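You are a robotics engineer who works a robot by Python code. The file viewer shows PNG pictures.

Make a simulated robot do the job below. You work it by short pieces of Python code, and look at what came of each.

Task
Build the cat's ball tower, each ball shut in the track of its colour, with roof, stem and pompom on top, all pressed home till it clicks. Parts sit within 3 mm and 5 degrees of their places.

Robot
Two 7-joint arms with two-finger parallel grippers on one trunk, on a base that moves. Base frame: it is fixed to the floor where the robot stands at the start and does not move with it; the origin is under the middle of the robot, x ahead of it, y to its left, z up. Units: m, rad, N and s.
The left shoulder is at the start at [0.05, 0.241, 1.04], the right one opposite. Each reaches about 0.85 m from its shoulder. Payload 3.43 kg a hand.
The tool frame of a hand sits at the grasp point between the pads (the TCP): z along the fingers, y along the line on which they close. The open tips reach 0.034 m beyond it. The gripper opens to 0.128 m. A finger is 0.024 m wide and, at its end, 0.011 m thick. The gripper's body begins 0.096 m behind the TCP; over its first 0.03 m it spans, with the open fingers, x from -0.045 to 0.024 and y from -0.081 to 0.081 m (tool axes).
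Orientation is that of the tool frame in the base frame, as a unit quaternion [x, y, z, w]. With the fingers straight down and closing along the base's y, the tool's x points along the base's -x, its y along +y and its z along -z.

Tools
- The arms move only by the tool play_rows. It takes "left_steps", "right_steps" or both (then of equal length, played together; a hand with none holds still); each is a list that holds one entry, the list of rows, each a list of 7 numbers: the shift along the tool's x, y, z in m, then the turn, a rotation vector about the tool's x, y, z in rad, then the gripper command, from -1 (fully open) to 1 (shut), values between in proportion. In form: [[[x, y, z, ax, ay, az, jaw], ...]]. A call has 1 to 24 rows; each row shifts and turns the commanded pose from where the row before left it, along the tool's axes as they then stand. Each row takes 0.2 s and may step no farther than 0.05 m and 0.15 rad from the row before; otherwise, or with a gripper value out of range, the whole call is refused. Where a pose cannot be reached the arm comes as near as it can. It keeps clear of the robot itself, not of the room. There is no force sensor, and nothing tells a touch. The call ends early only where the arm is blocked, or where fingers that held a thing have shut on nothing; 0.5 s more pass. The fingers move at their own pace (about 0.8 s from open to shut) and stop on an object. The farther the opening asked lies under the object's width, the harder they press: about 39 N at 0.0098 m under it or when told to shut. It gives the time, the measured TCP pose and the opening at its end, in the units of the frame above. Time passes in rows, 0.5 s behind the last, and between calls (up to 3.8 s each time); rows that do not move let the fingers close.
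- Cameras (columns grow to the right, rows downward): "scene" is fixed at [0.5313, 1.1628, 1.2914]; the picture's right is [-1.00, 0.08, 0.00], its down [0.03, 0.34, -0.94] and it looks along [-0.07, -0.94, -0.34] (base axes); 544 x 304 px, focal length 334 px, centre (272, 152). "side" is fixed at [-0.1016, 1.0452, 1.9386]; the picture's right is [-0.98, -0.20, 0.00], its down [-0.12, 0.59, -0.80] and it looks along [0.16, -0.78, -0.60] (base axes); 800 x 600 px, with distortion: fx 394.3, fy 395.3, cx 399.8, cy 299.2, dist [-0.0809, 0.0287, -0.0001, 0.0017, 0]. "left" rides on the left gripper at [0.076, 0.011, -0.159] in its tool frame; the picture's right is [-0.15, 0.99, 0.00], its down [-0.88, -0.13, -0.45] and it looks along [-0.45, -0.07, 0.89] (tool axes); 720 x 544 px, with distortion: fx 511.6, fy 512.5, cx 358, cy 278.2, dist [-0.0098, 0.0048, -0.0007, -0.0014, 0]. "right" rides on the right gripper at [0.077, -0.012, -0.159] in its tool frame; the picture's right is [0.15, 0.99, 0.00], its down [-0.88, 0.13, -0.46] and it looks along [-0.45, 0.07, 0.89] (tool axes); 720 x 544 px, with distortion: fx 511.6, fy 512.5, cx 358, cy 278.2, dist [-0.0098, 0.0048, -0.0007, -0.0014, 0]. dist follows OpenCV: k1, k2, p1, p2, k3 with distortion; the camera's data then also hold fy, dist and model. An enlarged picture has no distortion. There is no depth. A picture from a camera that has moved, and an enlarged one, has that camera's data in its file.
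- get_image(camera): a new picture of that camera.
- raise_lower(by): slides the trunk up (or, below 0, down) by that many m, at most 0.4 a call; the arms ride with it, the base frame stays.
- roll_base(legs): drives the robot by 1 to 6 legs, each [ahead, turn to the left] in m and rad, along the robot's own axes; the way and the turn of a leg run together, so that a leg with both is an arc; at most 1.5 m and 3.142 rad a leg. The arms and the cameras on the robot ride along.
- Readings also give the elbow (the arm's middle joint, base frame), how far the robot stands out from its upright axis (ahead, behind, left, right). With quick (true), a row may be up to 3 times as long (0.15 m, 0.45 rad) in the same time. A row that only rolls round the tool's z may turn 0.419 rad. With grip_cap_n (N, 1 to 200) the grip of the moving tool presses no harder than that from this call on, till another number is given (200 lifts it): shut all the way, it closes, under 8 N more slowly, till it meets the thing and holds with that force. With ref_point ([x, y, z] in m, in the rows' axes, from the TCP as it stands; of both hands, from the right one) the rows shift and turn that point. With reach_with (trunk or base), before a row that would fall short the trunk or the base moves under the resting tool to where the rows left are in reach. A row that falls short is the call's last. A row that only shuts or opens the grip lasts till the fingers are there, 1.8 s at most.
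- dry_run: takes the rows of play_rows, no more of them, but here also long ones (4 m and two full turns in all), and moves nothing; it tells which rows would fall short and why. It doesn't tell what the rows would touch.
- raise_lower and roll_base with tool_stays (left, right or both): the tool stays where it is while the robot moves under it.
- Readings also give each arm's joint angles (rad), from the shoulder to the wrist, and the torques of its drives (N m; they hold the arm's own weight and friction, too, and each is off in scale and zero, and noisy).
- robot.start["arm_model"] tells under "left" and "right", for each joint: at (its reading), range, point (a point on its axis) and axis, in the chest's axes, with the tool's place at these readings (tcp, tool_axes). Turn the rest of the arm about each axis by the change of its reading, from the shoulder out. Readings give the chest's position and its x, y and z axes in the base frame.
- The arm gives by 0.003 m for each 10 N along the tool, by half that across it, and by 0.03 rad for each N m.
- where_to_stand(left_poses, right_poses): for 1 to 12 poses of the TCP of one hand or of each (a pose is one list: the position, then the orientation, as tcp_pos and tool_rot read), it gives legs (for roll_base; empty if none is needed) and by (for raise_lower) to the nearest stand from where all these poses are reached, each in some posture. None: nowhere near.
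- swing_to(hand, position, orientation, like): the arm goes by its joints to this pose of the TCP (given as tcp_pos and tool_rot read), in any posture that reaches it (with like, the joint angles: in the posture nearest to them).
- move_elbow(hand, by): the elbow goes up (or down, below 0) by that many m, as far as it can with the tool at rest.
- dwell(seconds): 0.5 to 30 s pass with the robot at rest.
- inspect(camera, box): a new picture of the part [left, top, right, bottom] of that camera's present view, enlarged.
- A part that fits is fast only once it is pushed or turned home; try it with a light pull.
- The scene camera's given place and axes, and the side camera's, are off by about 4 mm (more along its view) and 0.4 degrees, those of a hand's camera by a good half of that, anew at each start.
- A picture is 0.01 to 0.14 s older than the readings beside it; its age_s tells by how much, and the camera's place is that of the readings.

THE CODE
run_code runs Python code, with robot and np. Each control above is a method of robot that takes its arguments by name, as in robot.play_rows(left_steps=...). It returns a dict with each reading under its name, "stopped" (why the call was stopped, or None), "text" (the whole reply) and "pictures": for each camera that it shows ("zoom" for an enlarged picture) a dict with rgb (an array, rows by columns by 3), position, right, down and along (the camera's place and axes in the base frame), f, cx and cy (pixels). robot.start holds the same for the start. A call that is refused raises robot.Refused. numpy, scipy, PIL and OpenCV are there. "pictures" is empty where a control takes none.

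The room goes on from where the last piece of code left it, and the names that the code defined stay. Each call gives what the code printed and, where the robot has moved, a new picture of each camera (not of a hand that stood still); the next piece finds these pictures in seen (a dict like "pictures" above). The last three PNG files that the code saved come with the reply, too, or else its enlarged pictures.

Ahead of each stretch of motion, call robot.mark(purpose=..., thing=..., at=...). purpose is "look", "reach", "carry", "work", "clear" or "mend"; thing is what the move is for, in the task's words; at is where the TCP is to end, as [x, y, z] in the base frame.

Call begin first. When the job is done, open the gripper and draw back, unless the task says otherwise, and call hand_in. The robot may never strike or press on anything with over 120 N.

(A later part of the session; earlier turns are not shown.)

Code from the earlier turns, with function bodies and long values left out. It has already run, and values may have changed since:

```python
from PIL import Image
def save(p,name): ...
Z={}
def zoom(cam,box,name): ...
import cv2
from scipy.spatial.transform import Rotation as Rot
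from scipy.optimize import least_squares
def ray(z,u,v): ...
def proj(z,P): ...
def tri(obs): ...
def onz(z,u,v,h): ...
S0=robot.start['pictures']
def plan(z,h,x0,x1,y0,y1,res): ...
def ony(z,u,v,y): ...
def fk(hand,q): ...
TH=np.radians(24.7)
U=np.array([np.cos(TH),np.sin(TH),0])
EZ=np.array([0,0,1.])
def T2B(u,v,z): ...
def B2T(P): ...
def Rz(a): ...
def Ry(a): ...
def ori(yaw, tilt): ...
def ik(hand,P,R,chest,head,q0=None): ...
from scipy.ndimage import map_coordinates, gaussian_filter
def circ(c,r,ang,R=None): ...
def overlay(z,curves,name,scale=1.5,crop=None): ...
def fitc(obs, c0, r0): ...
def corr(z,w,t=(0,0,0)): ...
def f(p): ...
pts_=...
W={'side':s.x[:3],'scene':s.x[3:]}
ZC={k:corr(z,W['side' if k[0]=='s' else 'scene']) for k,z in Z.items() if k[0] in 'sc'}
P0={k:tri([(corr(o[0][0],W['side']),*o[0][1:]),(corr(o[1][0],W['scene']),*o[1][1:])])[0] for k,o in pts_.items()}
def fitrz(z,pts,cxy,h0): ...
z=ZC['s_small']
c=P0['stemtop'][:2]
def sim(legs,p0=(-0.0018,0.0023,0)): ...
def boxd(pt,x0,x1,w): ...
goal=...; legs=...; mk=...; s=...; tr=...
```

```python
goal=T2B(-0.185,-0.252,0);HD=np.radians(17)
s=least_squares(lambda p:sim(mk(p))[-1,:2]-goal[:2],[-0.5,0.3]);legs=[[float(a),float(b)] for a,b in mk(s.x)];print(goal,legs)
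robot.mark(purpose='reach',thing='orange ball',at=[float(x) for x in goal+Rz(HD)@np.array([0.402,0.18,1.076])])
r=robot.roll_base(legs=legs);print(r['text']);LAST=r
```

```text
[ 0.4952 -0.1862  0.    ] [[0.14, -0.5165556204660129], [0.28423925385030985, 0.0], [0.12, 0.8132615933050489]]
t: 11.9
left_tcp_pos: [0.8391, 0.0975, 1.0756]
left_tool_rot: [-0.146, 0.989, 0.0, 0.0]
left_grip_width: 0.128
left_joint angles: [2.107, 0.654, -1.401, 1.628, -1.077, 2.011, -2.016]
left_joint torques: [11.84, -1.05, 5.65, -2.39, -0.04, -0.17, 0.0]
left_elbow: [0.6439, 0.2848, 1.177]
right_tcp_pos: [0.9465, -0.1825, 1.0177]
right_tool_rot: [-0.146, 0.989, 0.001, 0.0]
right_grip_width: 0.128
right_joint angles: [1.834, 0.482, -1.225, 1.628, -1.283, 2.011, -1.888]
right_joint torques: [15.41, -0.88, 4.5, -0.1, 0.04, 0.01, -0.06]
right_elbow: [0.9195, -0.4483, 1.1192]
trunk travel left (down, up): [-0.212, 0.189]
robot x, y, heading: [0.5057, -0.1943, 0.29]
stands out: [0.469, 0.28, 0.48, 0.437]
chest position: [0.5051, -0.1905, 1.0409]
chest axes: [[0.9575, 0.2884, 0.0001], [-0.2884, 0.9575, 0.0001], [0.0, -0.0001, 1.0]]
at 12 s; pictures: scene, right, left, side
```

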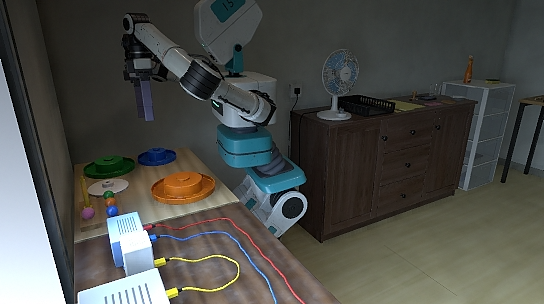

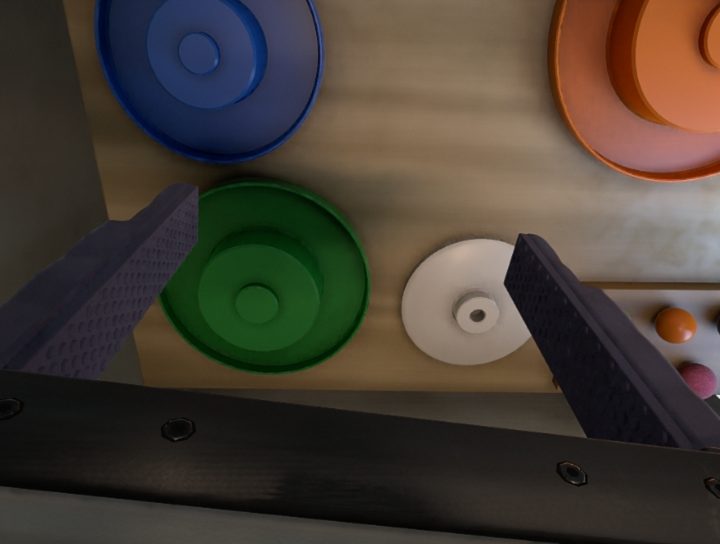

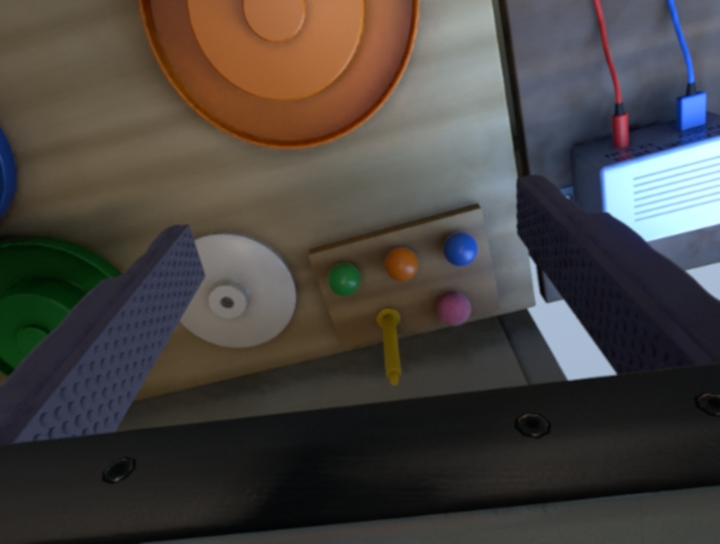

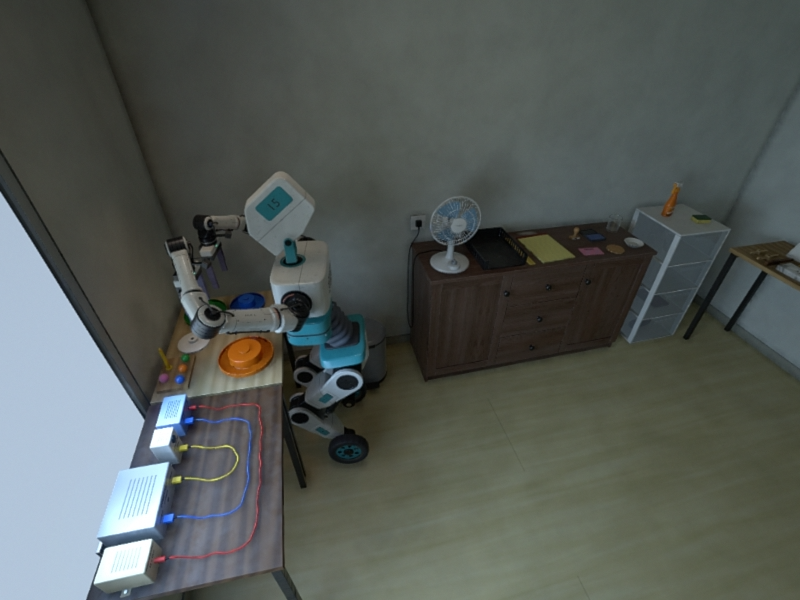

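```python
print(LAST['left_tool_rot'],LAST['left_tcp_pos'])
V1={k:seen[k] for k in('left','right')}
for h in('left','right'):
    for k in P0: print(h,k,proj(V1[h],P0[k]))
zoom('left',[300,215,500,395],'l1_small');zoom('left',[130,0,430,170],'l1_or');zoom('right',[150,170,390,380],'r1_g')
r=robot.get_image(camera='left');print(r.keys());print(r['text'])
```

```text
[-0.146, 0.989, 0.0, 0.0] [0.8391, 0.0975, 1.0756]
left or_peg [[276.0882   7.843 ]]
left gr_peg [[ 36.2915 345.3463]]
left bl_peg [[-118.564  168.872]]
left roofhole [[231.2636 304.1409]]
left stemtop [[400.943  382.9943]]
left gball [[348.9999 280.4989]]
left oball [[406.243  265.2526]]
left bball [[465.4499 249.4257]]
left pom [[458.394  308.8589]]
right or_peg [[753.2851  23.0172]]
right gr_peg [[262.8874 304.9911]]
right bl_peg [[201.1202  49.9209]]
right roofhole [[487.6019 314.1761]]
right stemtop [[694.7317 452.0328]]
right gball [[623.291  322.5543]]
right oball [[686.9039 322.5201]]
right bball [[750.5935 322.4271]]
right pom [[706.9805 378.109 ]]
l1_small {'f': 1552.7, 'cx': 231.7, 'cy': 191.5} (546, 720, 3)
l1_or {'f': 1226.2, 'cx': 546.3, 'cy': 669.0} (546, 720, 3)
r1_g {'f': 1332.2, 'cx': 589.1, 'cy': 281.2} (546, 720, 3)
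dict_keys(['stopped', 'text', 'taken', 'pictures'])
taken
at 12 s; pictures: l1_small.png, l1_or.png, r1_g.png
```

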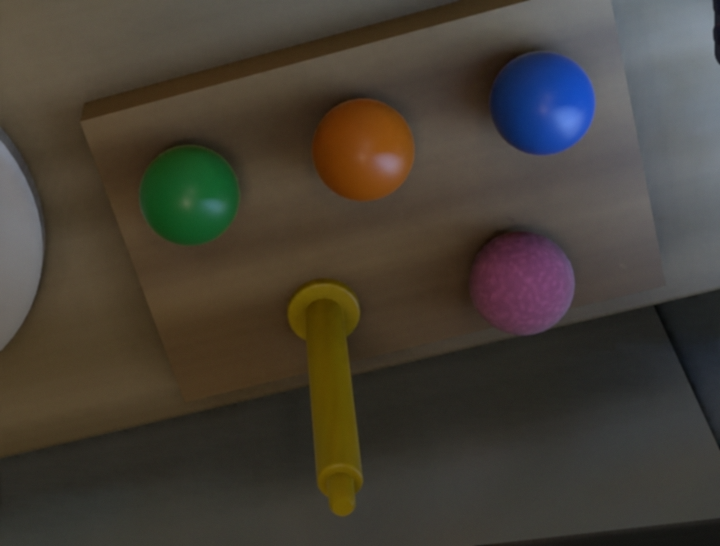

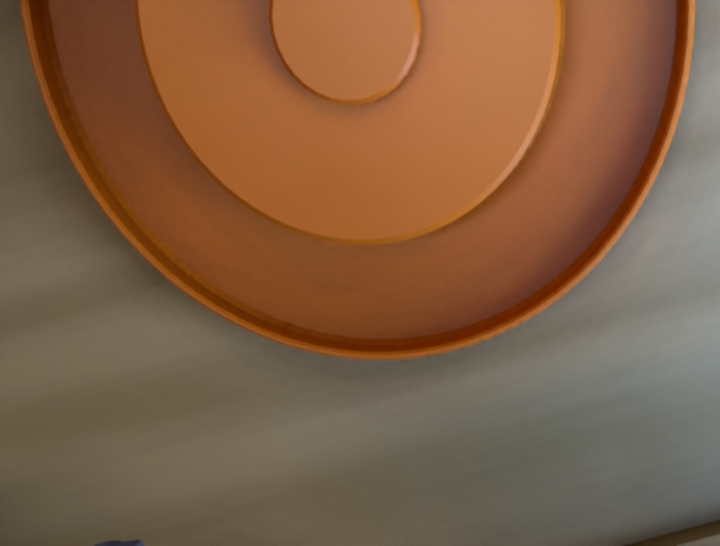

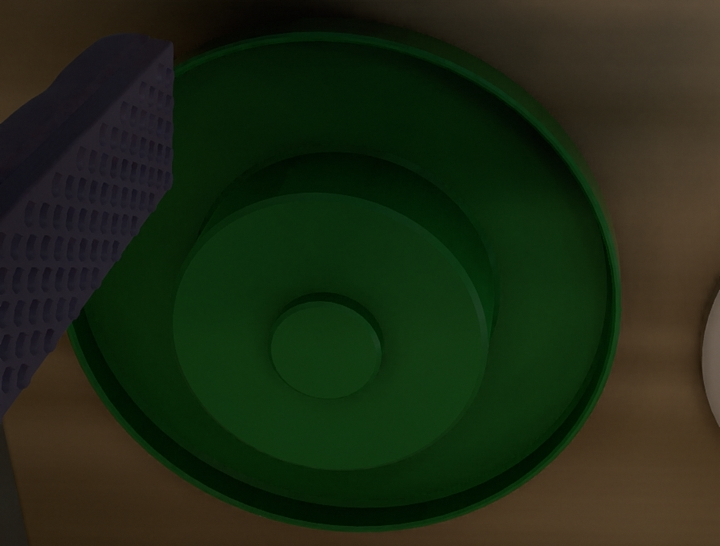

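```python
def Rq(q): return Rot.from_quat(q).as_matrix()
def camR(z): return np.stack([z['right'],z['down'],z['along']],1)
MOUNT={}
for h in('left','right'):
    Rs=[];ts=[]
    for rd,z in((robot.start,S0[h]),(LAST,V1[h])):
        R=Rq(rd[h+'_tool_rot']);Rs.append(R.T@camR(z));ts.append(R.T@(z['position']-rd[h+'_tcp_pos']))
    MOUNT[h]=(Rot.from_matrix(Rs).mean().as_matrix(),np.mean(ts,0));print(h,ts,MOUNT[h][0].T)
    R=Rq(LAST[h+'_tool_rot'])
    print(proj(V1[h],np.array([[x,y,0.034] for y in(-.064,.064) for x in(.012,-.012)])@R.T+LAST[h+'_tcp_pos']))
ims=[]
for h,b,n in [('left',[140,200,260,300],'lfa'),('left',[470,160,590,260],'lfb'),('right',[130,165,250,265],'rfa'),('right',[460,215,580,315],'rfb')]:
    z=robot.inspect(camera=h,box=b)['pictures']['zoom'];Z[n]=z
    R=Rq(LAST[h+'_tool_rot']);y=-.064 if n[-1]=='a' else .064
    c=np.array([[x,y,zz] for x in(.012,-.012) for zz in np.arange(.034,-.03,-.004)])@R.T+LAST[h+'_tcp_pos']
    overlay(z,[c],'t.png',1);ims.append(np.array(Image.open('t.png')))
import os;os.remove('t.png')
Image.fromarray(np.vstack([np.hstack(ims[:2]),np.hstack(ims[2:])])).save('fing.png')
zoom('right',[390,225,720,410],'r1_small');zoom('right',[85,0,335,175],'r1_b')
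```

```text
left [array([ 0.076 ,  0.0121, -0.1587]), array([ 0.0766,  0.0114, -0.1592])] [[-0.1462  0.9893  0.0012]
 [-0.8802 -0.1295 -0.4565]
 [-0.4515 -0.0678  0.8897]]
[[195.7562 224.697 ]
 [212.1391 277.3021]
 [516.3622 179.3549]
 [516.7469 236.3483]]
right [array([ 0.0761, -0.0126, -0.1601]), array([ 0.0771, -0.0115, -0.1599])] [[ 0.1457  0.9893  0.0003]
 [-0.8811  0.1299 -0.4546]
 [-0.4498  0.0659  0.8907]]
[[200.4861 181.4303]
 [200.0801 238.192 ]
 [519.6076 226.576 ]
 [503.4772 278.8625]]
r1_small {'f': 1107.2, 'cx': -69.4, 'cy': 187.2} (546, 720, 3)
r1_b {'f': 1472.0, 'cx': 785.6, 'cy': 803.1} (546, 720, 3)
at 12 s; pictures: fing.png, r1_small.png, r1_b.png
```

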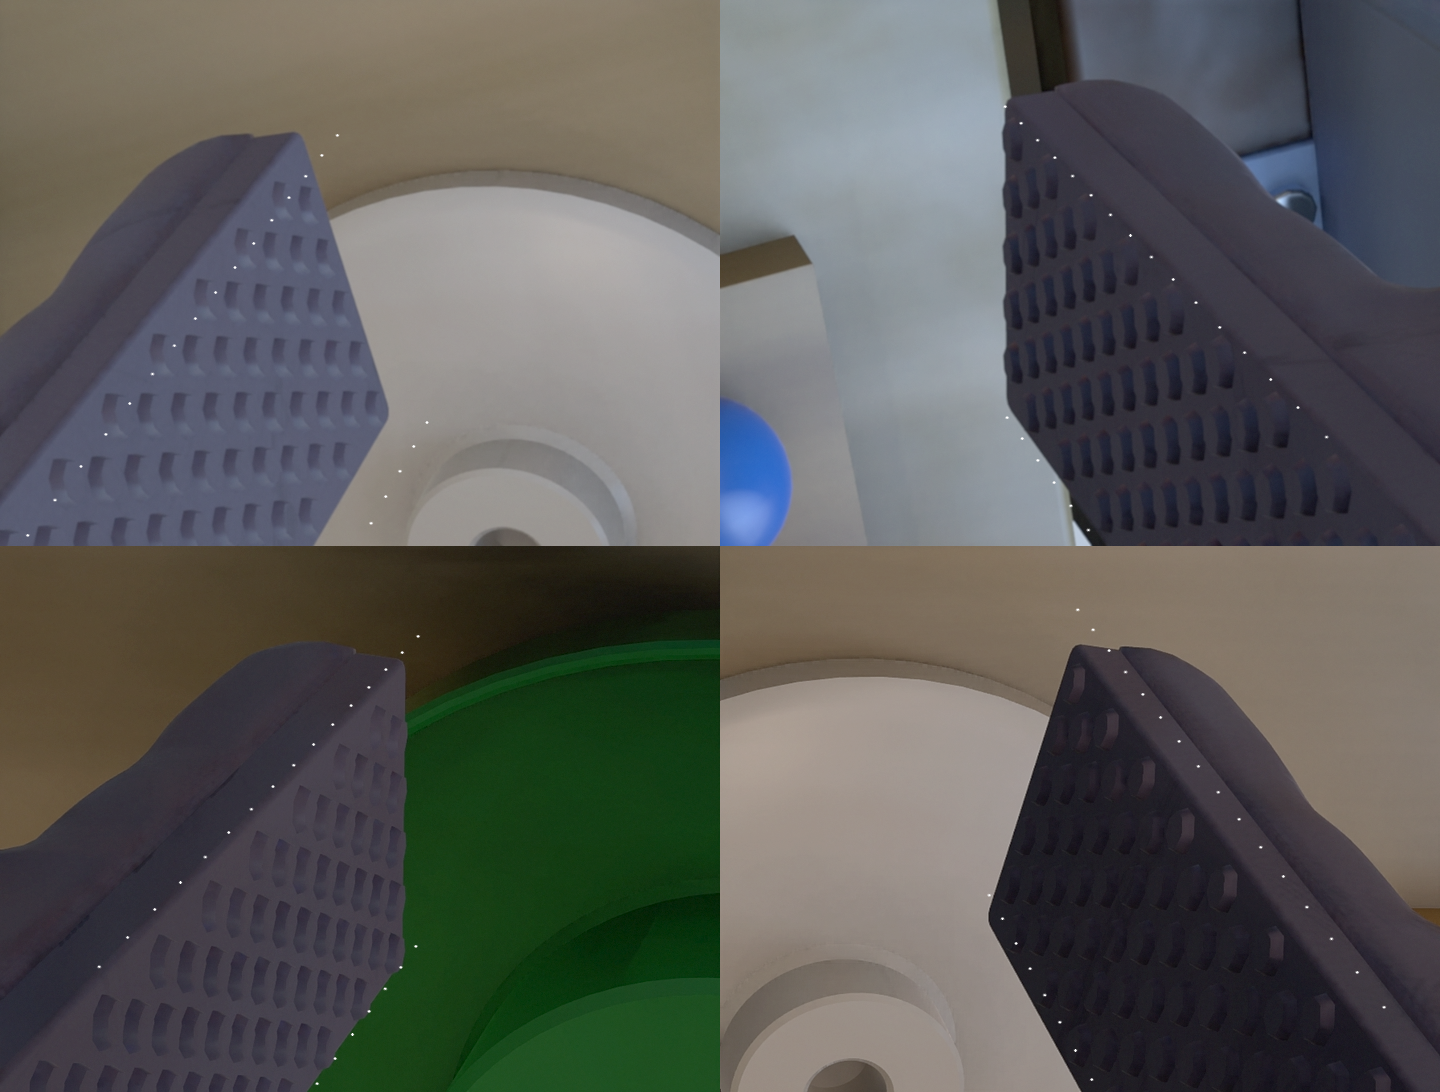

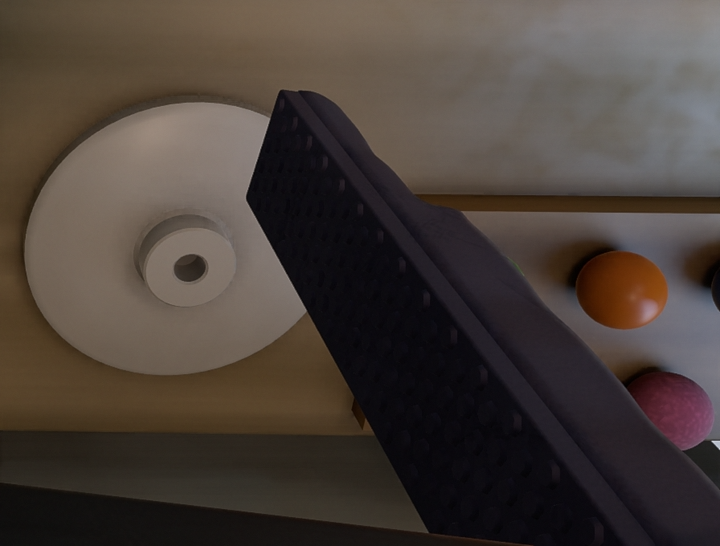

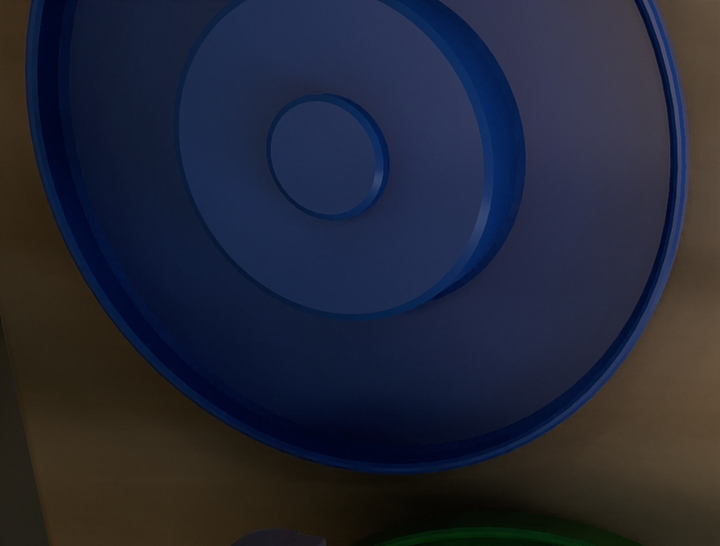

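```python
CAMS=['scene','side','left','right']
OBS=[] # (cam, view id, picture, point name, u, v, sigma px)
for k,o in pts_.items():
    OBS.append(('side',None,o[0][0],k,*o[0][1:],1.0));OBS.append(('scene',None,o[1][0],k,*o[1][1:],0.8))
for k,uv in dict(gball=(190,195),oball=(363.5,149),bball=(542.5,103.5),pom=(522.5,283),stemtop=(343,505)).items(): OBS.append(('left','l1',Z['l1_small'],k,*uv,1.0))
OBS.append(('left','l1',V1['left'],'roofhole',227,302.5,.6))
OBS.append(('right','r1',Z['r1_g'],'gr_peg',326,350,1.0));OBS.append(('right','r1',Z['r1_b'],'bl_peg',323.5,157.5,1.0))
for k,uv in dict(roofhole=(190,268),oball=(621.5,290)).items(): OBS.append(('right','r1',Z['r1_small'],k,*uv,1.0))
def ccentre(z,pts,h):
    Q=np.array([onz(z,u,v,h)[:2] for u,v in pts]);s=least_squares(lambda p:np.linalg.norm(Q-p[:2],axis=1)-p[2],[*Q.mean(0),0.02])
    return proj(z,[*s.x[:2],h])[0],s.x
uv,x=ccentre(Z['l1_or'],[(273,10),(290,68),(352,99),(400,75),(416,25)],.797);print(uv,x)
OBS.append(('left','l1',Z['l1_or'],'or_peg',*uv,1.5))
FOBS=[]
for h,n,sy,c in [('left','lfa',-1,[(299,131),(389,416)]),('left','lfb',1,[(286,99),(287,405)]),('right','rfa',-1,[(406,114),(406,417)]),('right','rfb',1,[(354,97),(267,374)])]:
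    z=dict(Z[n]);Rm,tm=MOUNT[h];z.update(position=tm,right=Rm[:,0],down=Rm[:,1],along=Rm[:,2])
    for sx,uv in zip((1,-1),c): FOBS.append((h,z,sx,sy,uv))
def cc(z,p):
    R=camR(z);R2=R@Rot.from_rotvec(p[:3]).as_matrix();z=dict(z)
    z.update(right=R2[:,0],down=R2[:,1],along=R2[:,2],position=np.array(z['position'])+R@p[3:6]);return z
CP={c:np.zeros(6) for c in CAMS};PT={k:v.copy() for k,v in P0.items()};VP={}
def BA(verbose=True):
    names=sorted({o[3] for o in OBS});views=sorted({o[1] for o in OBS if o[1]})
    def unpack(x):
        cp={c:x[6*i:6*i+6] for i,c in enumerate(CAMS)};k=24
        vp={v:x[k+6*i:k+6*i+6] for i,v in enumerate(views)};k+=6*len(views)
        pt={n:x[k+3*i:k+3*i+3] for i,n in enumerate(names)};return cp,vp,pt,x[-3:]
    def f(x):
        cp,vp,pt,fg=unpack(x);r=[]
        for c,v,z,n,a,b,sg in OBS: r.append((proj(cc(z,cp[c]+(vp[v] if v else 0)),pt[n])[0]-(a,b))/sg)
        for h,z,sx,sy,uv in FOBS: r.append((proj(cc(z,cp[h]),fg*(sx,sy,1))[0]-uv)/3)
        for c in CAMS: r.append(cp[c]/(np.array([.007]*3+[.004,.004,.008])*(1 if c[0]=='s' else .55)))
        for v in views: r.append(vp[v]/np.array([.0012]*3+[.0005]*3))
        r.append((fg-(.0115,.065,.034))/(.001,.001,.0007))
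        for grp in(('or_peg','gr_peg','bl_peg'),('gball','oball','bball')):
            r.append(np.array([pt[g][2]-pt[grp[0]][2] for g in grp[1:]])/.0002)
        return np.concatenate(r)
    x0=np.concatenate([CP[c] for c in CAMS]+[VP.get(v,np.zeros(6)) for v in views]+[PT[n] for n in names]+[[.0115,.065,.034]])
    s=least_squares(f,x0,x_scale=.001,loss='soft_l1',f_scale=2);cp,vp,pt,fg=unpack(s.x);CP.update(cp);VP.update(vp);PT.update(pt)
    if verbose:
        for c in CAMS: print(c,np.degrees(CP[c][:3]).round(2),(CP[c][3:]*1000).round(1))
        print('fg',fg,'cost',s.cost)
        for i,o in enumerate(OBS):
            if np.abs(s.fun[2*i:2*i+2]).max()>1.8: print('  res',o[0],o[1],o[3],s.fun[2*i:2*i+2].round(1))
        for n in names: print(n,PT[n],B2T(PT[n]))
BA()
```

```text
[344.5094  21.012 ] [0.7664 0.0228 0.0226]
scene [-0.16  0.16  0.17] [-2.1  1.4 -4.3]
side [-0.15  0.1  -0.01] [ 0.6  2.  -2.4]
left [-0.07  0.01 -0.04] [1.4 0.1 0.7]
right [ 0.13  0.06 -0.24] [ 0.7 -1.7 -2.5]
fg [0.0118 0.0651 0.0339] cost 7.338080144106882
bball [0.9516 0.2182 0.7713] [ 0.3986 -0.0753  0.7713]
bl_peg [ 0.9406 -0.3079  0.7926] [ 0.1688 -0.5486  0.7926]
gball [1.0019 0.1091 0.7713] [ 0.3987 -0.1954  0.7713]
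gr_peg [ 1.1113 -0.201   0.7926] [ 0.3686 -0.5228  0.7926]
oball [0.9766 0.1636 0.7713] [ 0.3985 -0.1353  0.7713]
or_peg [0.7675 0.0231 0.7926] [ 0.1498 -0.1756  0.7926]
pom [1.0189 0.2274 0.771 ] [ 0.4636 -0.095   0.771 ]
roofhole [ 1.049  -0.009   0.7676] [ 0.3922 -0.3223  0.7676]
stemtop [1.048  0.1635 0.8674] [ 0.4633 -0.1653  0.8674]
at 12 s; pictures: none, as the robot has not moved
```

```python
from scipy.spatial.transform import Slerp
def jaw(w): return float(np.clip(1-2*w/0.128,-1,1))
JAW={'left':-1.,'right':-1.}
def pose(h,rd=None):
    rd=rd or LAST;return np.array(rd[h+'_tcp_pos']),Rq(rd[h+'_tool_rot'])
def rounded(pts,rad):
    pts=[np.array(p,float) for p in pts];out=[pts[0]]
    for i in range(1,len(pts)-1):
        a,b,c=pts[i-1:i+2];la,lc=np.linalg.norm(a-b),np.linalg.norm(c-b)
        da=min(rad,la*(.7 if i==1 else .5));dc=min(rad,lc*(.7 if i==len(pts)-2 else .5))
        p,q=b+(a-b)/la*da,b+(c-b)/lc*dc
        out+=[(1-t)**2*p+2*t*(1-t)*b+t*t*q for t in np.linspace(0,1,20)]
    return np.array(out+[pts[-1]])
def plan_rows(h,wps,R1=None,j=None,n=None,step=0.035,rad=0.05,start=None,rspan=(0,1),jspan=(0,0),j0=None):
    p0,R0=start or pose(h);R1=R0 if R1 is None else R1;j0=JAW[h] if j0 is None else j0;j=j0 if j is None else j
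    Q=rounded([p0]+list(wps),rad);s=np.r_[0,np.cumsum(np.linalg.norm(np.diff(Q,axis=0),axis=1))]
    ang=Rot.from_matrix(R0.T@R1).magnitude()
    if n is None: n=int(max(np.ceil(s[-1]/step*1.15)+1,np.ceil(ang/0.09/(rspan[1]-rspan[0])),2))
    w=np.minimum(1,np.minimum(np.arange(n)+1,n-np.arange(n))/2.5);t=np.cumsum(w)/w.sum()
    sl=Slerp([0,1],Rot.from_matrix([R0,R1]));rows=[];p,R=p0,R0
    for ti in t:
        pn=np.array([np.interp(ti*s[-1],s,Q[:,k]) for k in range(3)]);Rn=sl(np.clip((ti-rspan[0])/(rspan[1]-rspan[0]),0,1)).as_matrix()
        a=1 if jspan[1]<=jspan[0] else np.clip((ti-jspan[0])/(jspan[1]-jspan[0]),0,1)
        rows.append([float(x) for x in(*(R.T@(pn-p)),*Rot.from_matrix(R.T@Rn).as_rotvec(),j0+(j-j0)*a)]);p,R=pn,Rn
    return rows
def hold(j,n=1): return [[0.,0,0,0,0,0,float(j)] for _ in range(n)]
def pad(L,Rr):
    kw={};n=max(len(L or []),len(Rr or []))
    if L: kw['left_steps']=[L+hold(L[-1][6],n-len(L))]
    if Rr: kw['right_steps']=[Rr+hold(Rr[-1][6],n-len(Rr))]
    return kw
LOG=[]
def show(r,hs=('left','right')):
    print('t',r['t'],'stopped',r['stopped'],'chest',r['chest position'])
    for h in hs:
        p,R=pose(h,r);print(' ',h,p,'T',B2T(p),'z',R[:,2],'w',r[h+'_grip_width'],'elbowT',B2T(r[h+'_elbow']).round(2));print('     q',r[h+'_joint angles'],'tau',r[h+'_joint torques'])
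def play(L=None,Rr=None,**k):
    global LAST
    r=robot.play_rows(**pad(L,Rr),**k);LAST=r;LOG.append(r)
    if L: JAW['left']=L[-1][6]
    if Rr: JAW['right']=Rr[-1][6]
    show(r,[h for h,x in(('left',L),('right',Rr)) if x]);return r
def dry(L=None,Rr=None): print(robot.dry_run(**pad(L,Rr))['text'])
def mark(p,t,at): robot.mark(purpose=p,thing=t,at=[float(x) for x in at])
def at(p,z): return np.array([p[0],p[1],z])
pl=at(PT['oball'],0.865);pr=at(PT['gr_peg'],0.865)
L=plan_rows('left',[pl+0.05*EZ,pl],ori(0,0),jaw(0.05),n=11)
Rr=plan_rows('right',[pr+0.04*EZ,pr],ori(-5,0),-1,n=11)
dry(L,Rr)
```

```text
every row is in reach
at 12 s; pictures: scene, side
```

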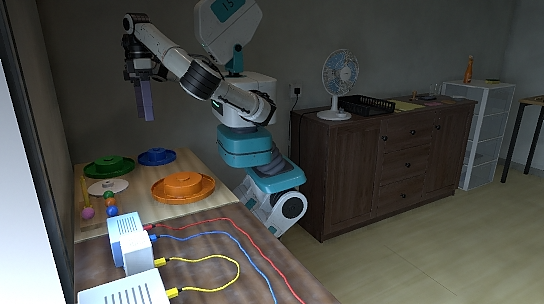

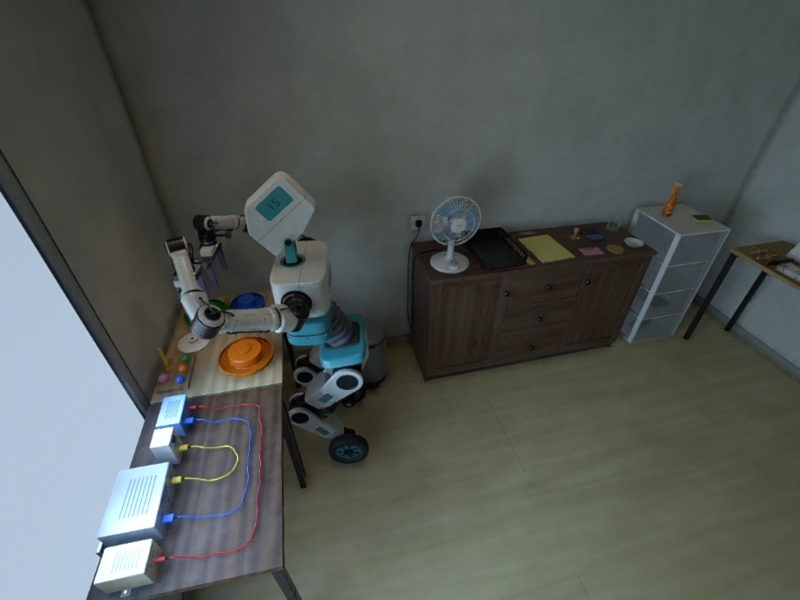

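```python
mark('reach','orange ball',at(PT['oball'],0.796))
r=play(L,Rr);print(pl,pr)
```

```text
t 14.6 stopped None chest [0.5051, -0.1905, 1.0412]
  left [0.9769 0.1632 0.8646] T [ 0.3986 -0.1358  0.8646] z [-0.002  -0.0004 -1.    ] w 0.0505 elbowT [0.19 0.08 1.11]
     q [1.822, 0.557, -1.794, 1.312, -1.34, 1.543, -2.274] tau [15.95, 0.05, 6.61, -1.16, -0.01, -0.15, 0.04]
  right [ 1.1119 -0.2004  0.8642] T [ 0.3693 -0.5225  0.8642] z [-0.002  -0.0003 -1.    ] w 0.128 elbowT [ 0.1  -0.66  1.08]
     q [1.721, 0.457, -1.639, 1.152, -1.447, 1.625, -2.498] tau [18.62, -0.91, 4.45, 0.3, -0.03, -0.08, -0.07]
[0.9766 0.1636 0.865 ] [ 1.1113 -0.201   0.865 ]
at 15 s; pictures: scene, right, left, side
```

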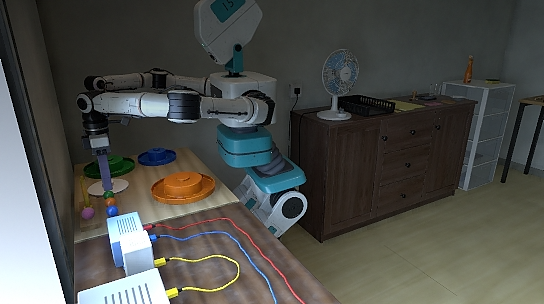

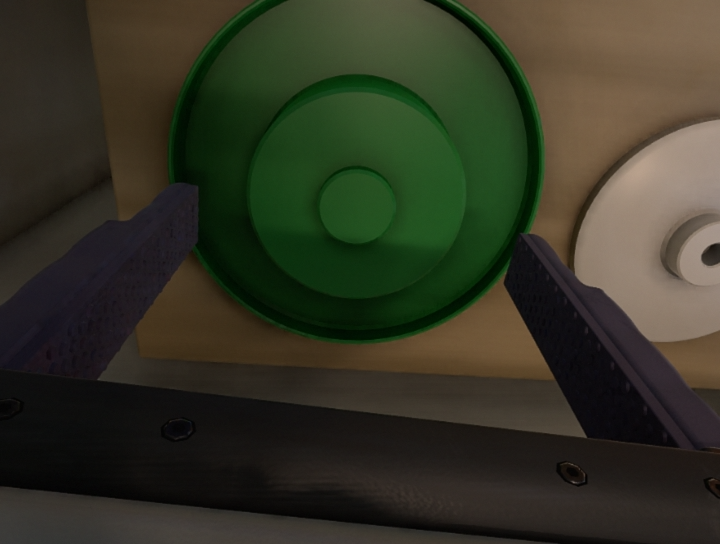

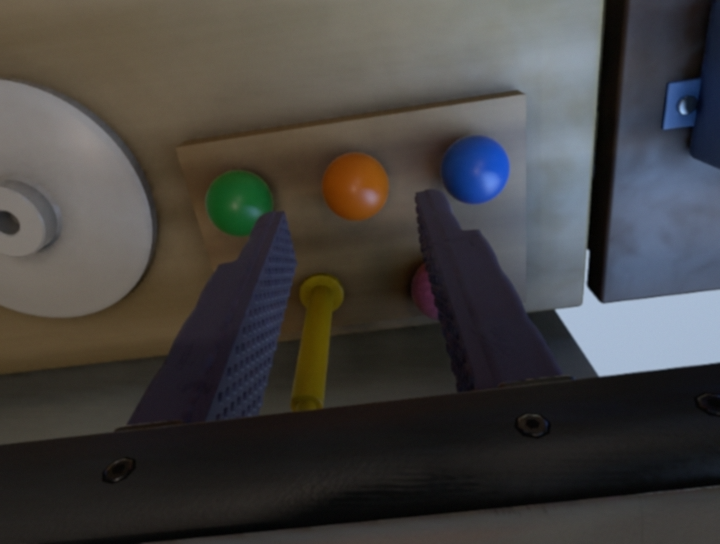

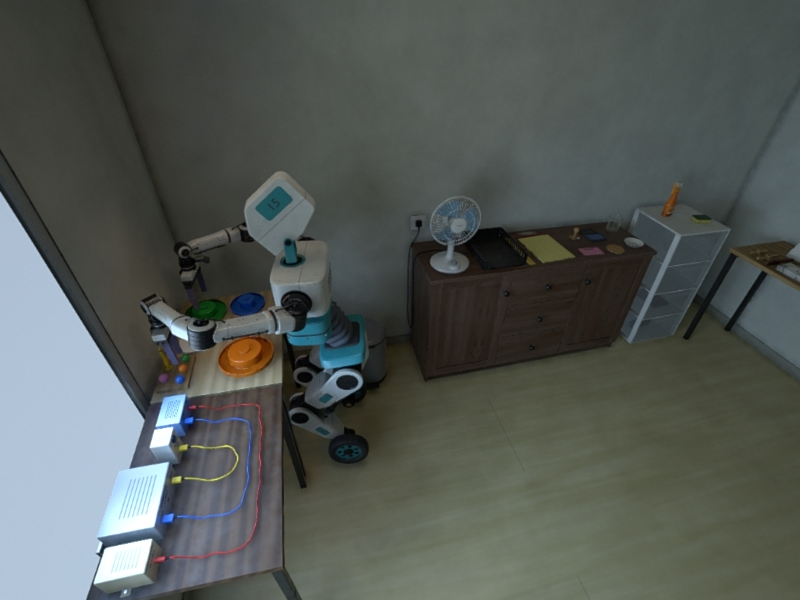

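```python
V2={k:seen[k] for k in('left','right')}
def edges(z,c,r,angs,win,R=None,sig=1.0):
    im=gaussian_filter(np.sqrt(np.asarray(z['rgb']).astype(float)+4),(sig,sig,0));H,Wd=im.shape[:2]
    uv=proj(z,circ(c,r,angs,R));tg=proj(z,circ(c,r,angs+1e-3,R))-uv;nr=np.stack([tg[:,1],-tg[:,0]],1);nr/=np.linalg.norm(nr,axis=1)[:,None]
    ts=np.arange(-win,win+.01,.25);out=[]
    for p,n in zip(uv,nr):
        q=p+ts[:,None]*n
        if q.min()<1 or q[:,0].max()>Wd-2 or q[:,1].max()>H-2: continue
        pr=np.stack([map_coordinates(im[...,k],[q[:,1],q[:,0]],order=1) for k in range(3)],1)
        g=np.linalg.norm(gaussian_filter(pr,(2,0),order=(1,0),mode='nearest'),axis=1);i=g.argmax()
        if 1<i<len(ts)-2: out.append(q[i])
    return np.array(out)
def efit(z,c,r,win=6,arcs=((0,360),),fixr=False,sphere=False,it=2):
    c=np.array(c,float);angs=np.concatenate([np.radians(np.arange(a,b,3.)) for a,b in arcs])
    for k in range(it):
        R=np.eye(3)
        if sphere:
            n=c-z['position'];n/=np.linalg.norm(n);e1=np.cross(z['down'],n);e1/=np.linalg.norm(e1);R=np.stack([e1,np.cross(n,e1),n],1)
        E=edges(z,c,r,angs,win if k==0 else max(2,win/2),R);Q=[]
        for u,v in E:
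            o,d=ray(z,u,v);Q.append((R.T@(o+d*((c-o)@R[:,2])/(d@R[:,2])-c))[:2])
        Q=np.array(Q);px=np.linalg.norm(c-z['position'])/z['f']
        s=least_squares(lambda p:(np.linalg.norm(Q-p[:2],axis=1)-(r if fixr else p[2]))/px,[0,0,r],loss='cauchy',f_scale=1.,x_scale=px)
        c=c+R[:,:2]@s.x[:2];r=r if fixr else s.x[2]
    return c,r,E,float(np.median(np.abs(s.fun)))
def addobs(cam,view,z,name,r,sg=0.7,**k):
    zc=cc(z,CP[cam]);c,r2,E,m=efit(zc,PT[name],r,**k);uv=proj(zc,c)[0]
    print(cam,view,name,'d mm',((c-PT[name])*1000).round(1),'r',round(r2,4),'res',round(m,2),len(E))
    OBS[:]=[o for o in OBS if not(o[0]==cam and o[1]==view and o[3]==name)];OBS.append((cam,view,z,name,*uv,sg));return E
zl=zoom('left',[190,100,530,350],'l2');zr=zoom('right',[230,70,490,310],'r2');zr2=zoom('right',[620,200,720,300],'r2k')
E=[addobs('left','l2',zl,n,.017,sphere=True,win=8) for n in('gball','oball','bball')]
overlay(cc(zl,CP['left']),E,'l2.png',1.2)
E=[addobs('right','r2',zr,'gr_peg',.019,win=8)]
zc=cc(zr,CP['right']);c,r_,E2,m=efit(zc,at(PT['gr_peg'],.7835),.054,win=8);print(c,r_,m)
overlay(zc,E+[E2],'r2.png',1.5)
```

```text
l2 {'f': 1081.6, 'cx': 355.1, 'cy': 385.5} (546, 720, 3)
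r2 {'f': 1164.5, 'cx': 354.8, 'cy': 473.8} (546, 720, 3)
r2k {'f': 2784.1, 'cx': -1281.7, 'cy': 426.1} (546, 720, 3)
left l2 gball d mm [1.3 0.1 0.5] r 0.0168 res 0.78 119
left l2 oball d mm [1.4 0.2 0.4] r 0.0169 res 0.27 120
left l2 bball d mm [1.4 0.2 0.3] r 0.0168 res 0.25 120
right r2 gr_peg d mm [0.9 1.3 0. ] r 0.0192 res 0.81 120
[ 1.112  -0.1995  0.7835] 0.054770583501063 1.7867715200604715
at 15 s; pictures: r2k.png, l2.png, r2.png
```

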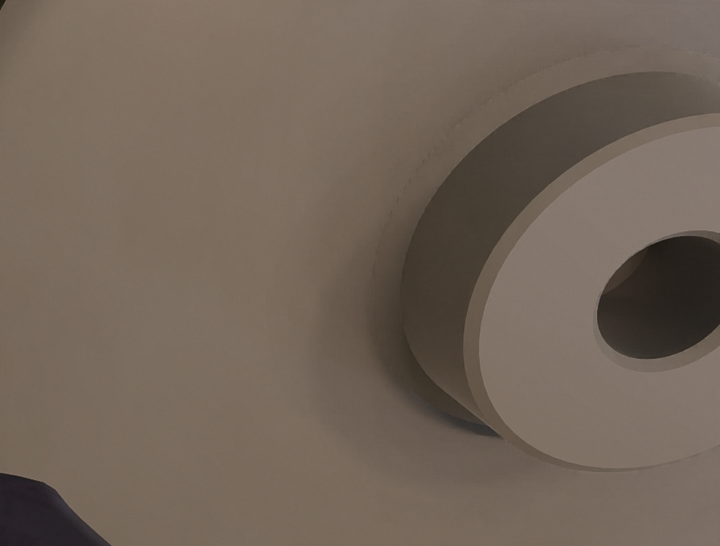

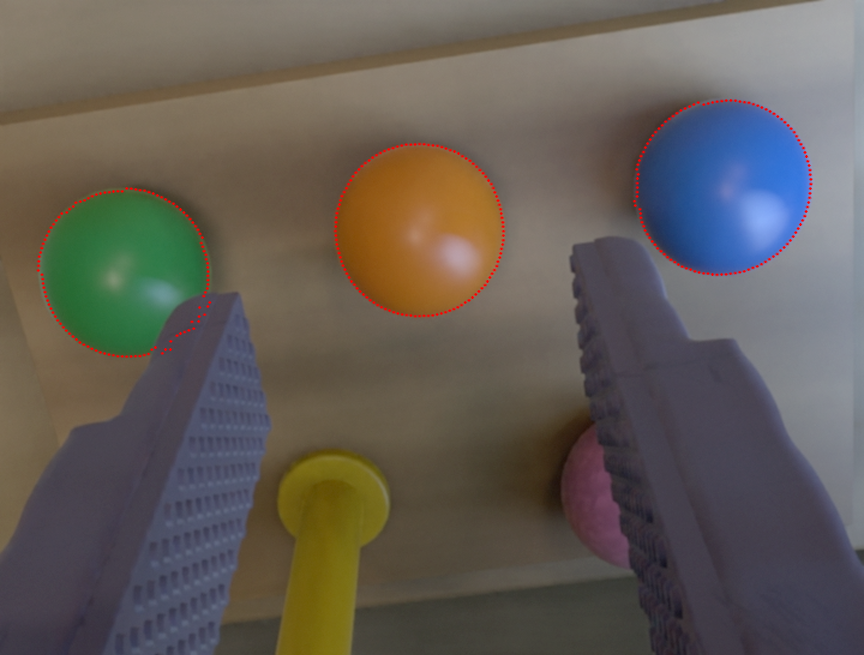

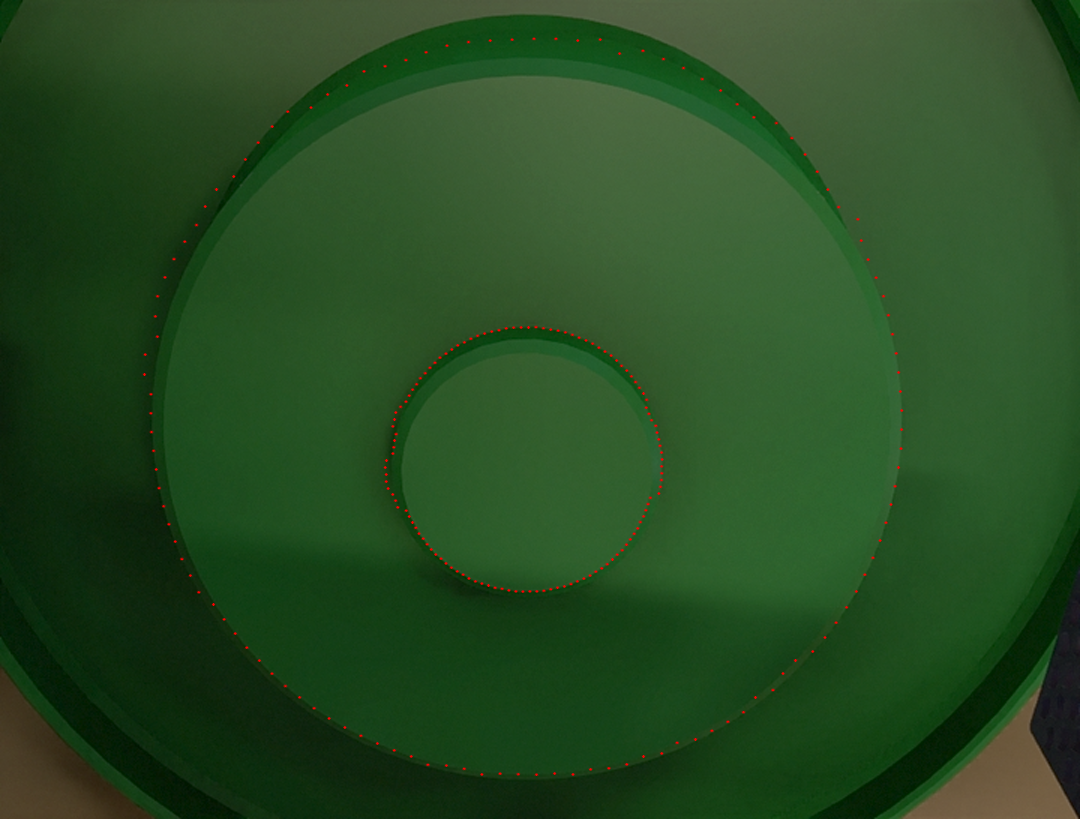

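```python
def S(pts,s): return [((u+.5)/s-.5,(v+.5)/s-.5) for u,v in pts]
uv,x=ccentre(zc,S([(528,353),(528,591),(408,470),(651,470)],1.5),.7926);print(uv,x)
uvh,xh=ccentre(zc,S([(528,76),(528,774),(164,420),(890,430)],1.5),.7836);print(xh)
OBS[:]=[o for o in OBS if not(o[1]=='r2')];OBS.append(('right','r2',zr,'gr_peg',*uv,.8))
uv,x=ccentre(cc(zr2,CP['right']),[(479,350),(520,235),(600,165),(700,128),(520,443),(600,467),(680,458)],.7676);print(uv,x)
uv2,x=ccentre(cc(zr2,CP['right']),[(594,322),(612,273),(690,231),(645,372),(700,355)],.7676);print(uv2,x)
OBS.append(('right','r2',zr2,'roofhole',*(uv+uv2)/2,2))
BA()
```

```text
[352.7462 317.1517] [ 1.1136 -0.1982  0.0173]
[ 1.1141 -0.1984  0.0525]
[672.0333 302.4498] [ 1.0502 -0.0055  0.0191]
[672.7431 301.851 ] [ 1.0502 -0.0055  0.0078]
scene [-0.13  0.1   0.15] [-2.4  0.3 -3.5]
side [-0.13  0.02 -0.02] [0.2 1.5 0.1]
left [-0.24  0.06 -0.04] [ 1.2 -0.5  0.3]
right [-0.11  0.06 -0.28] [ 0.7 -2.6 -2.8]
fg [0.0119 0.0652 0.0339] cost 13.286671427652578
bball [0.9525 0.2184 0.773 ] [ 0.3995 -0.0755  0.773 ]
bl_peg [ 0.9418 -0.3065  0.7945] [ 0.1704 -0.5479  0.7945]
gball [1.0026 0.1096 0.773 ] [ 0.3996 -0.1952  0.773 ]
gr_peg [ 1.1124 -0.1996  0.7946] [ 0.3702 -0.522   0.7946]
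oball [0.9775 0.164  0.7731] [ 0.3995 -0.1353  0.7731]
or_peg [0.7686 0.0238 0.7946] [ 0.1511 -0.1754  0.7946]
pom [1.0196 0.2278 0.7728] [ 0.4644 -0.095   0.7728]
roofhole [ 1.0498 -0.0082  0.7695] [ 0.3932 -0.322   0.7695]
stemtop [1.0488 0.1639 0.8689] [ 0.4642 -0.1652  0.8689]
at 15 s; pictures: none, as the robot has not moved
```

```python
zs=cc(Z['s_or'],CP['side']);c=PT['or_peg'][:2]
for h in(.740,.742,.744,.746): print(h,np.linalg.norm(onz(zs,350,449,h)[:2]-c),np.linalg.norm(onz(zs,320,544,h)[:2]-c))
gl=at(PT['oball'],.798);gr=at(PT['gr_peg'],.788)
mark('reach','orange ball',gl)
L=plan_rows('left',[gl],ori(0,0),n=5)+hold(jaw(.028),1)
Rr=plan_rows('right',[gr],ori(-5,0),n=5)+hold(1,1)
r=play(L,Rr);print(gl,gr)
```

```text
0.74 0.06433817018508801 0.1119965193134017
0.742 0.06610391009707879 0.11376533799096103
0.744 0.06789210211779204 0.11554460262628533
0.746 0.06970101823011926 0.11733383800900248
t 17.1 stopped None chest [0.5052, -0.1904, 1.0412]
  left [0.9754 0.1641 0.7988] T [ 0.3976 -0.1344  0.7988] z [ 0.0024 -0.0015 -1.    ] w 0.0325 elbowT [0.19 0.08 1.07]
     q [1.714, 0.569, -1.824, 1.339, -1.412, 1.426, -2.258] tau [15.75, -0.42, 6.77, -1.19, -0.04, -0.17, 0.01]
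  right [ 1.1124 -0.2005  0.7877] T [ 0.3698 -0.5228  0.7877] z [-0.002  -0.0003 -1.    ] w 0.1067 elbowT [ 0.1  -0.66  1.04]
     q [1.595, 0.463, -1.676, 1.166, -1.513, 1.496, -2.499] tau [19.24, -0.05, 4.61, 0.85, 0.05, -0.13, -0.08]
[0.9775 0.164  0.798 ] [ 1.1124 -0.1996  0.788 ]
at 17 s; pictures: scene, right, left, side
```

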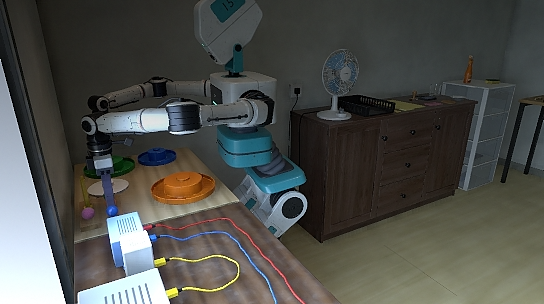

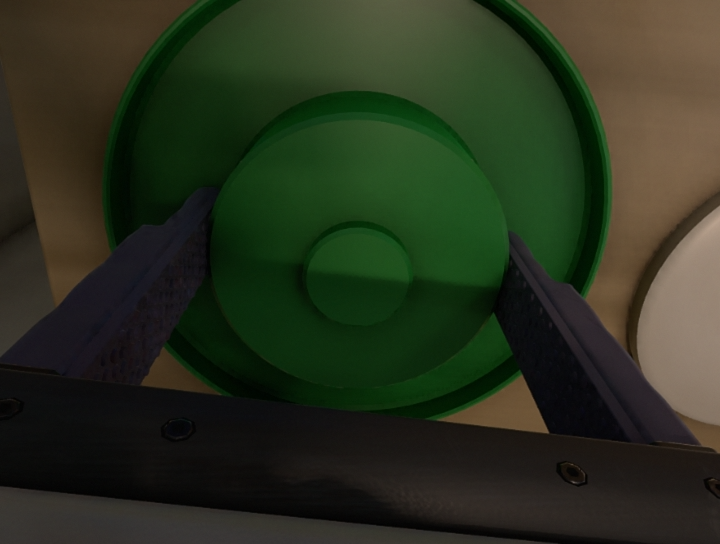

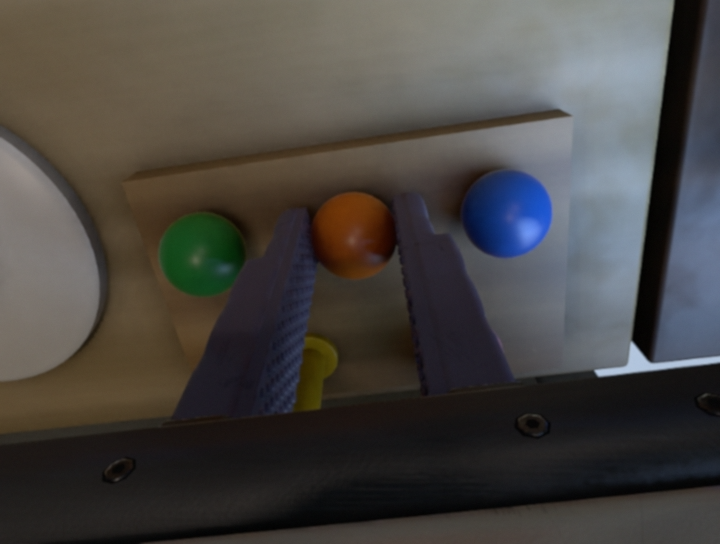

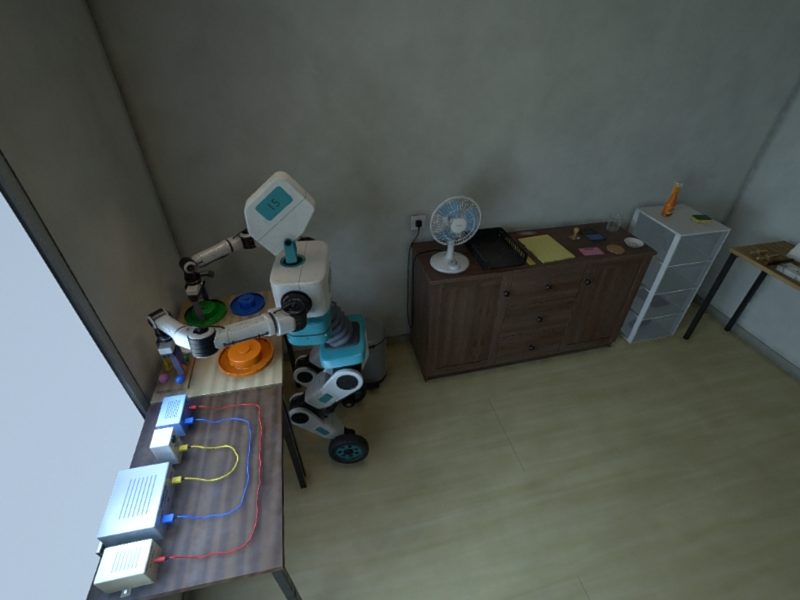

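```python
def toolcam(h,z):
    z=dict(z);Rm,tm=MOUNT[h];z.update(position=tm,right=Rm[:,0],down=Rm[:,1],along=Rm[:,2]);return cc(z,CP[h])
def ball_in_hand(r0=.017,c0=(0,0,.025),arcs=((50,130),(230,310)),name='l3'):
    z=toolcam('left',zoom('left',[280,170,430,310],name));c,r_,E,m=efit(z,c0,r0,win=14,sphere=True,arcs=arcs,it=3)
    c2=z['position']+(c-z['position'])*r0/r_;print('ball in tool',c,r_,m,'by size',c2);overlay(z,[E],name+'.png',1);return c
cb_=ball_in_hand()
zr3=zoom('right',[190,75,530,400],'r3');R3=LAST
pl=at(PT['or_peg']+0.0905*U,.7875)-ori(0,0)@np.array([cb_[0],0,0])
p0=pose('left')[0]
L=plan_rows('left',[at(p0,.86),at(pl,.86),pl],ori(0,0),rad=.04,step=.03)
print(len(L),pl);dry(L)
```

```text
l3 {'f': 1999.4, 'cx': 371.5, 'cy': 422.2} (546, 720, 3)
ball in tool [0.0006 0.0002 0.0253] 0.016863733523779227 0.27272676338568447 by size [0.     0.0001 0.0268]
r3 {'f': 859.4, 'cx': 356.0, 'cy': 341.4} (546, 720, 3)
12 [0.8514 0.0619 0.7875]
every row is in reach
at 17 s; pictures: scene, side, l3.png, r3.png
```

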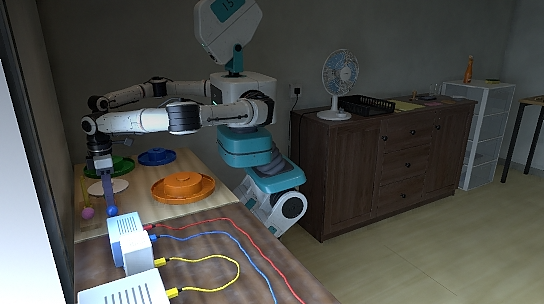

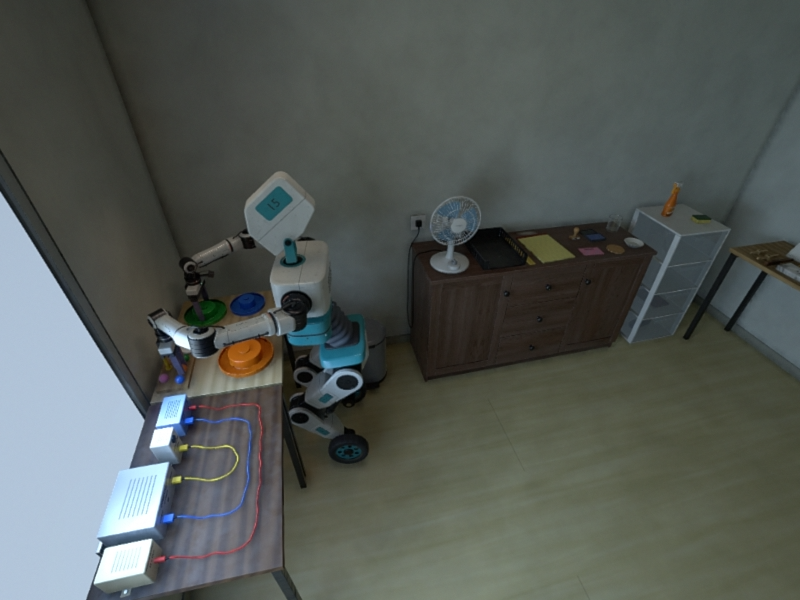

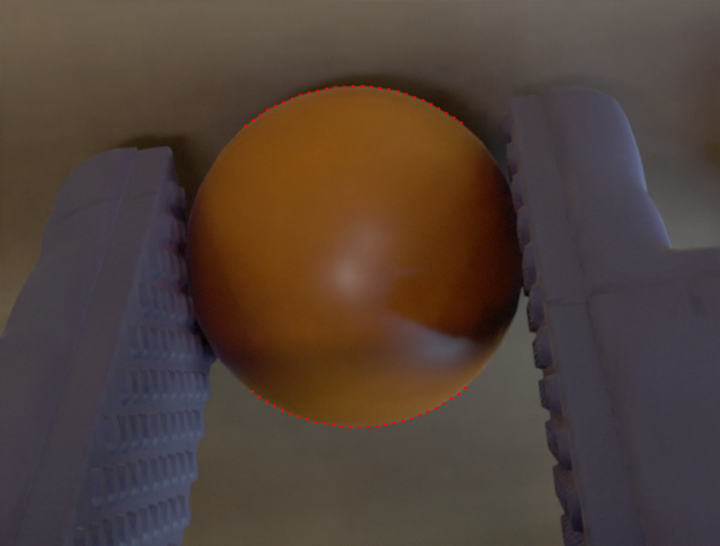

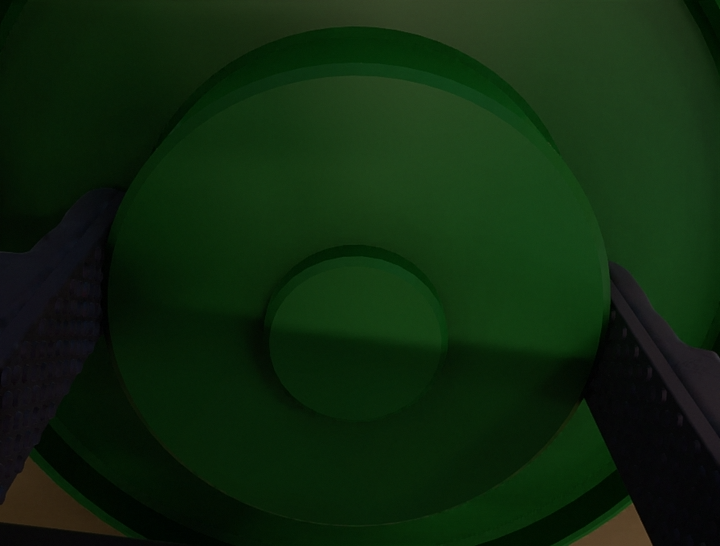

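```python
pl=at(PT['or_peg']+0.090*U,.7895)
p0=(pose('left')[0]+gl)/2
L=plan_rows('left',[at(p0,.86),at(pl,.86),pl],ori(0,0),rad=.035,n=13,start=(p0,pose('left')[1]))
mark('carry','orange ball',pl)
r=play(L);print(pl)
zl=zoom('left',[100,0,600,380],'l4')
```

```text
t 20.1 stopped None chest [0.5052, -0.1904, 1.0414]
  left [0.8519 0.0621 0.7889] T [ 0.2428 -0.1754  0.7889] z [-0.0024  0.0015 -1.    ] w 0.0325 elbowT [0.18 0.11 1.08]
     q [1.756, 0.67, -1.84, 1.984, -1.497, 1.377, -1.716] tau [12.57, -0.41, 6.53, -0.75, 0.02, -0.13, 0.02]
[0.8504 0.0614 0.7895]
l4 {'f': 734.0, 'cx': 370.4, 'cy': 399.8} (546, 720, 3)
at 20 s; pictures: scene, left, side, l4.png
```

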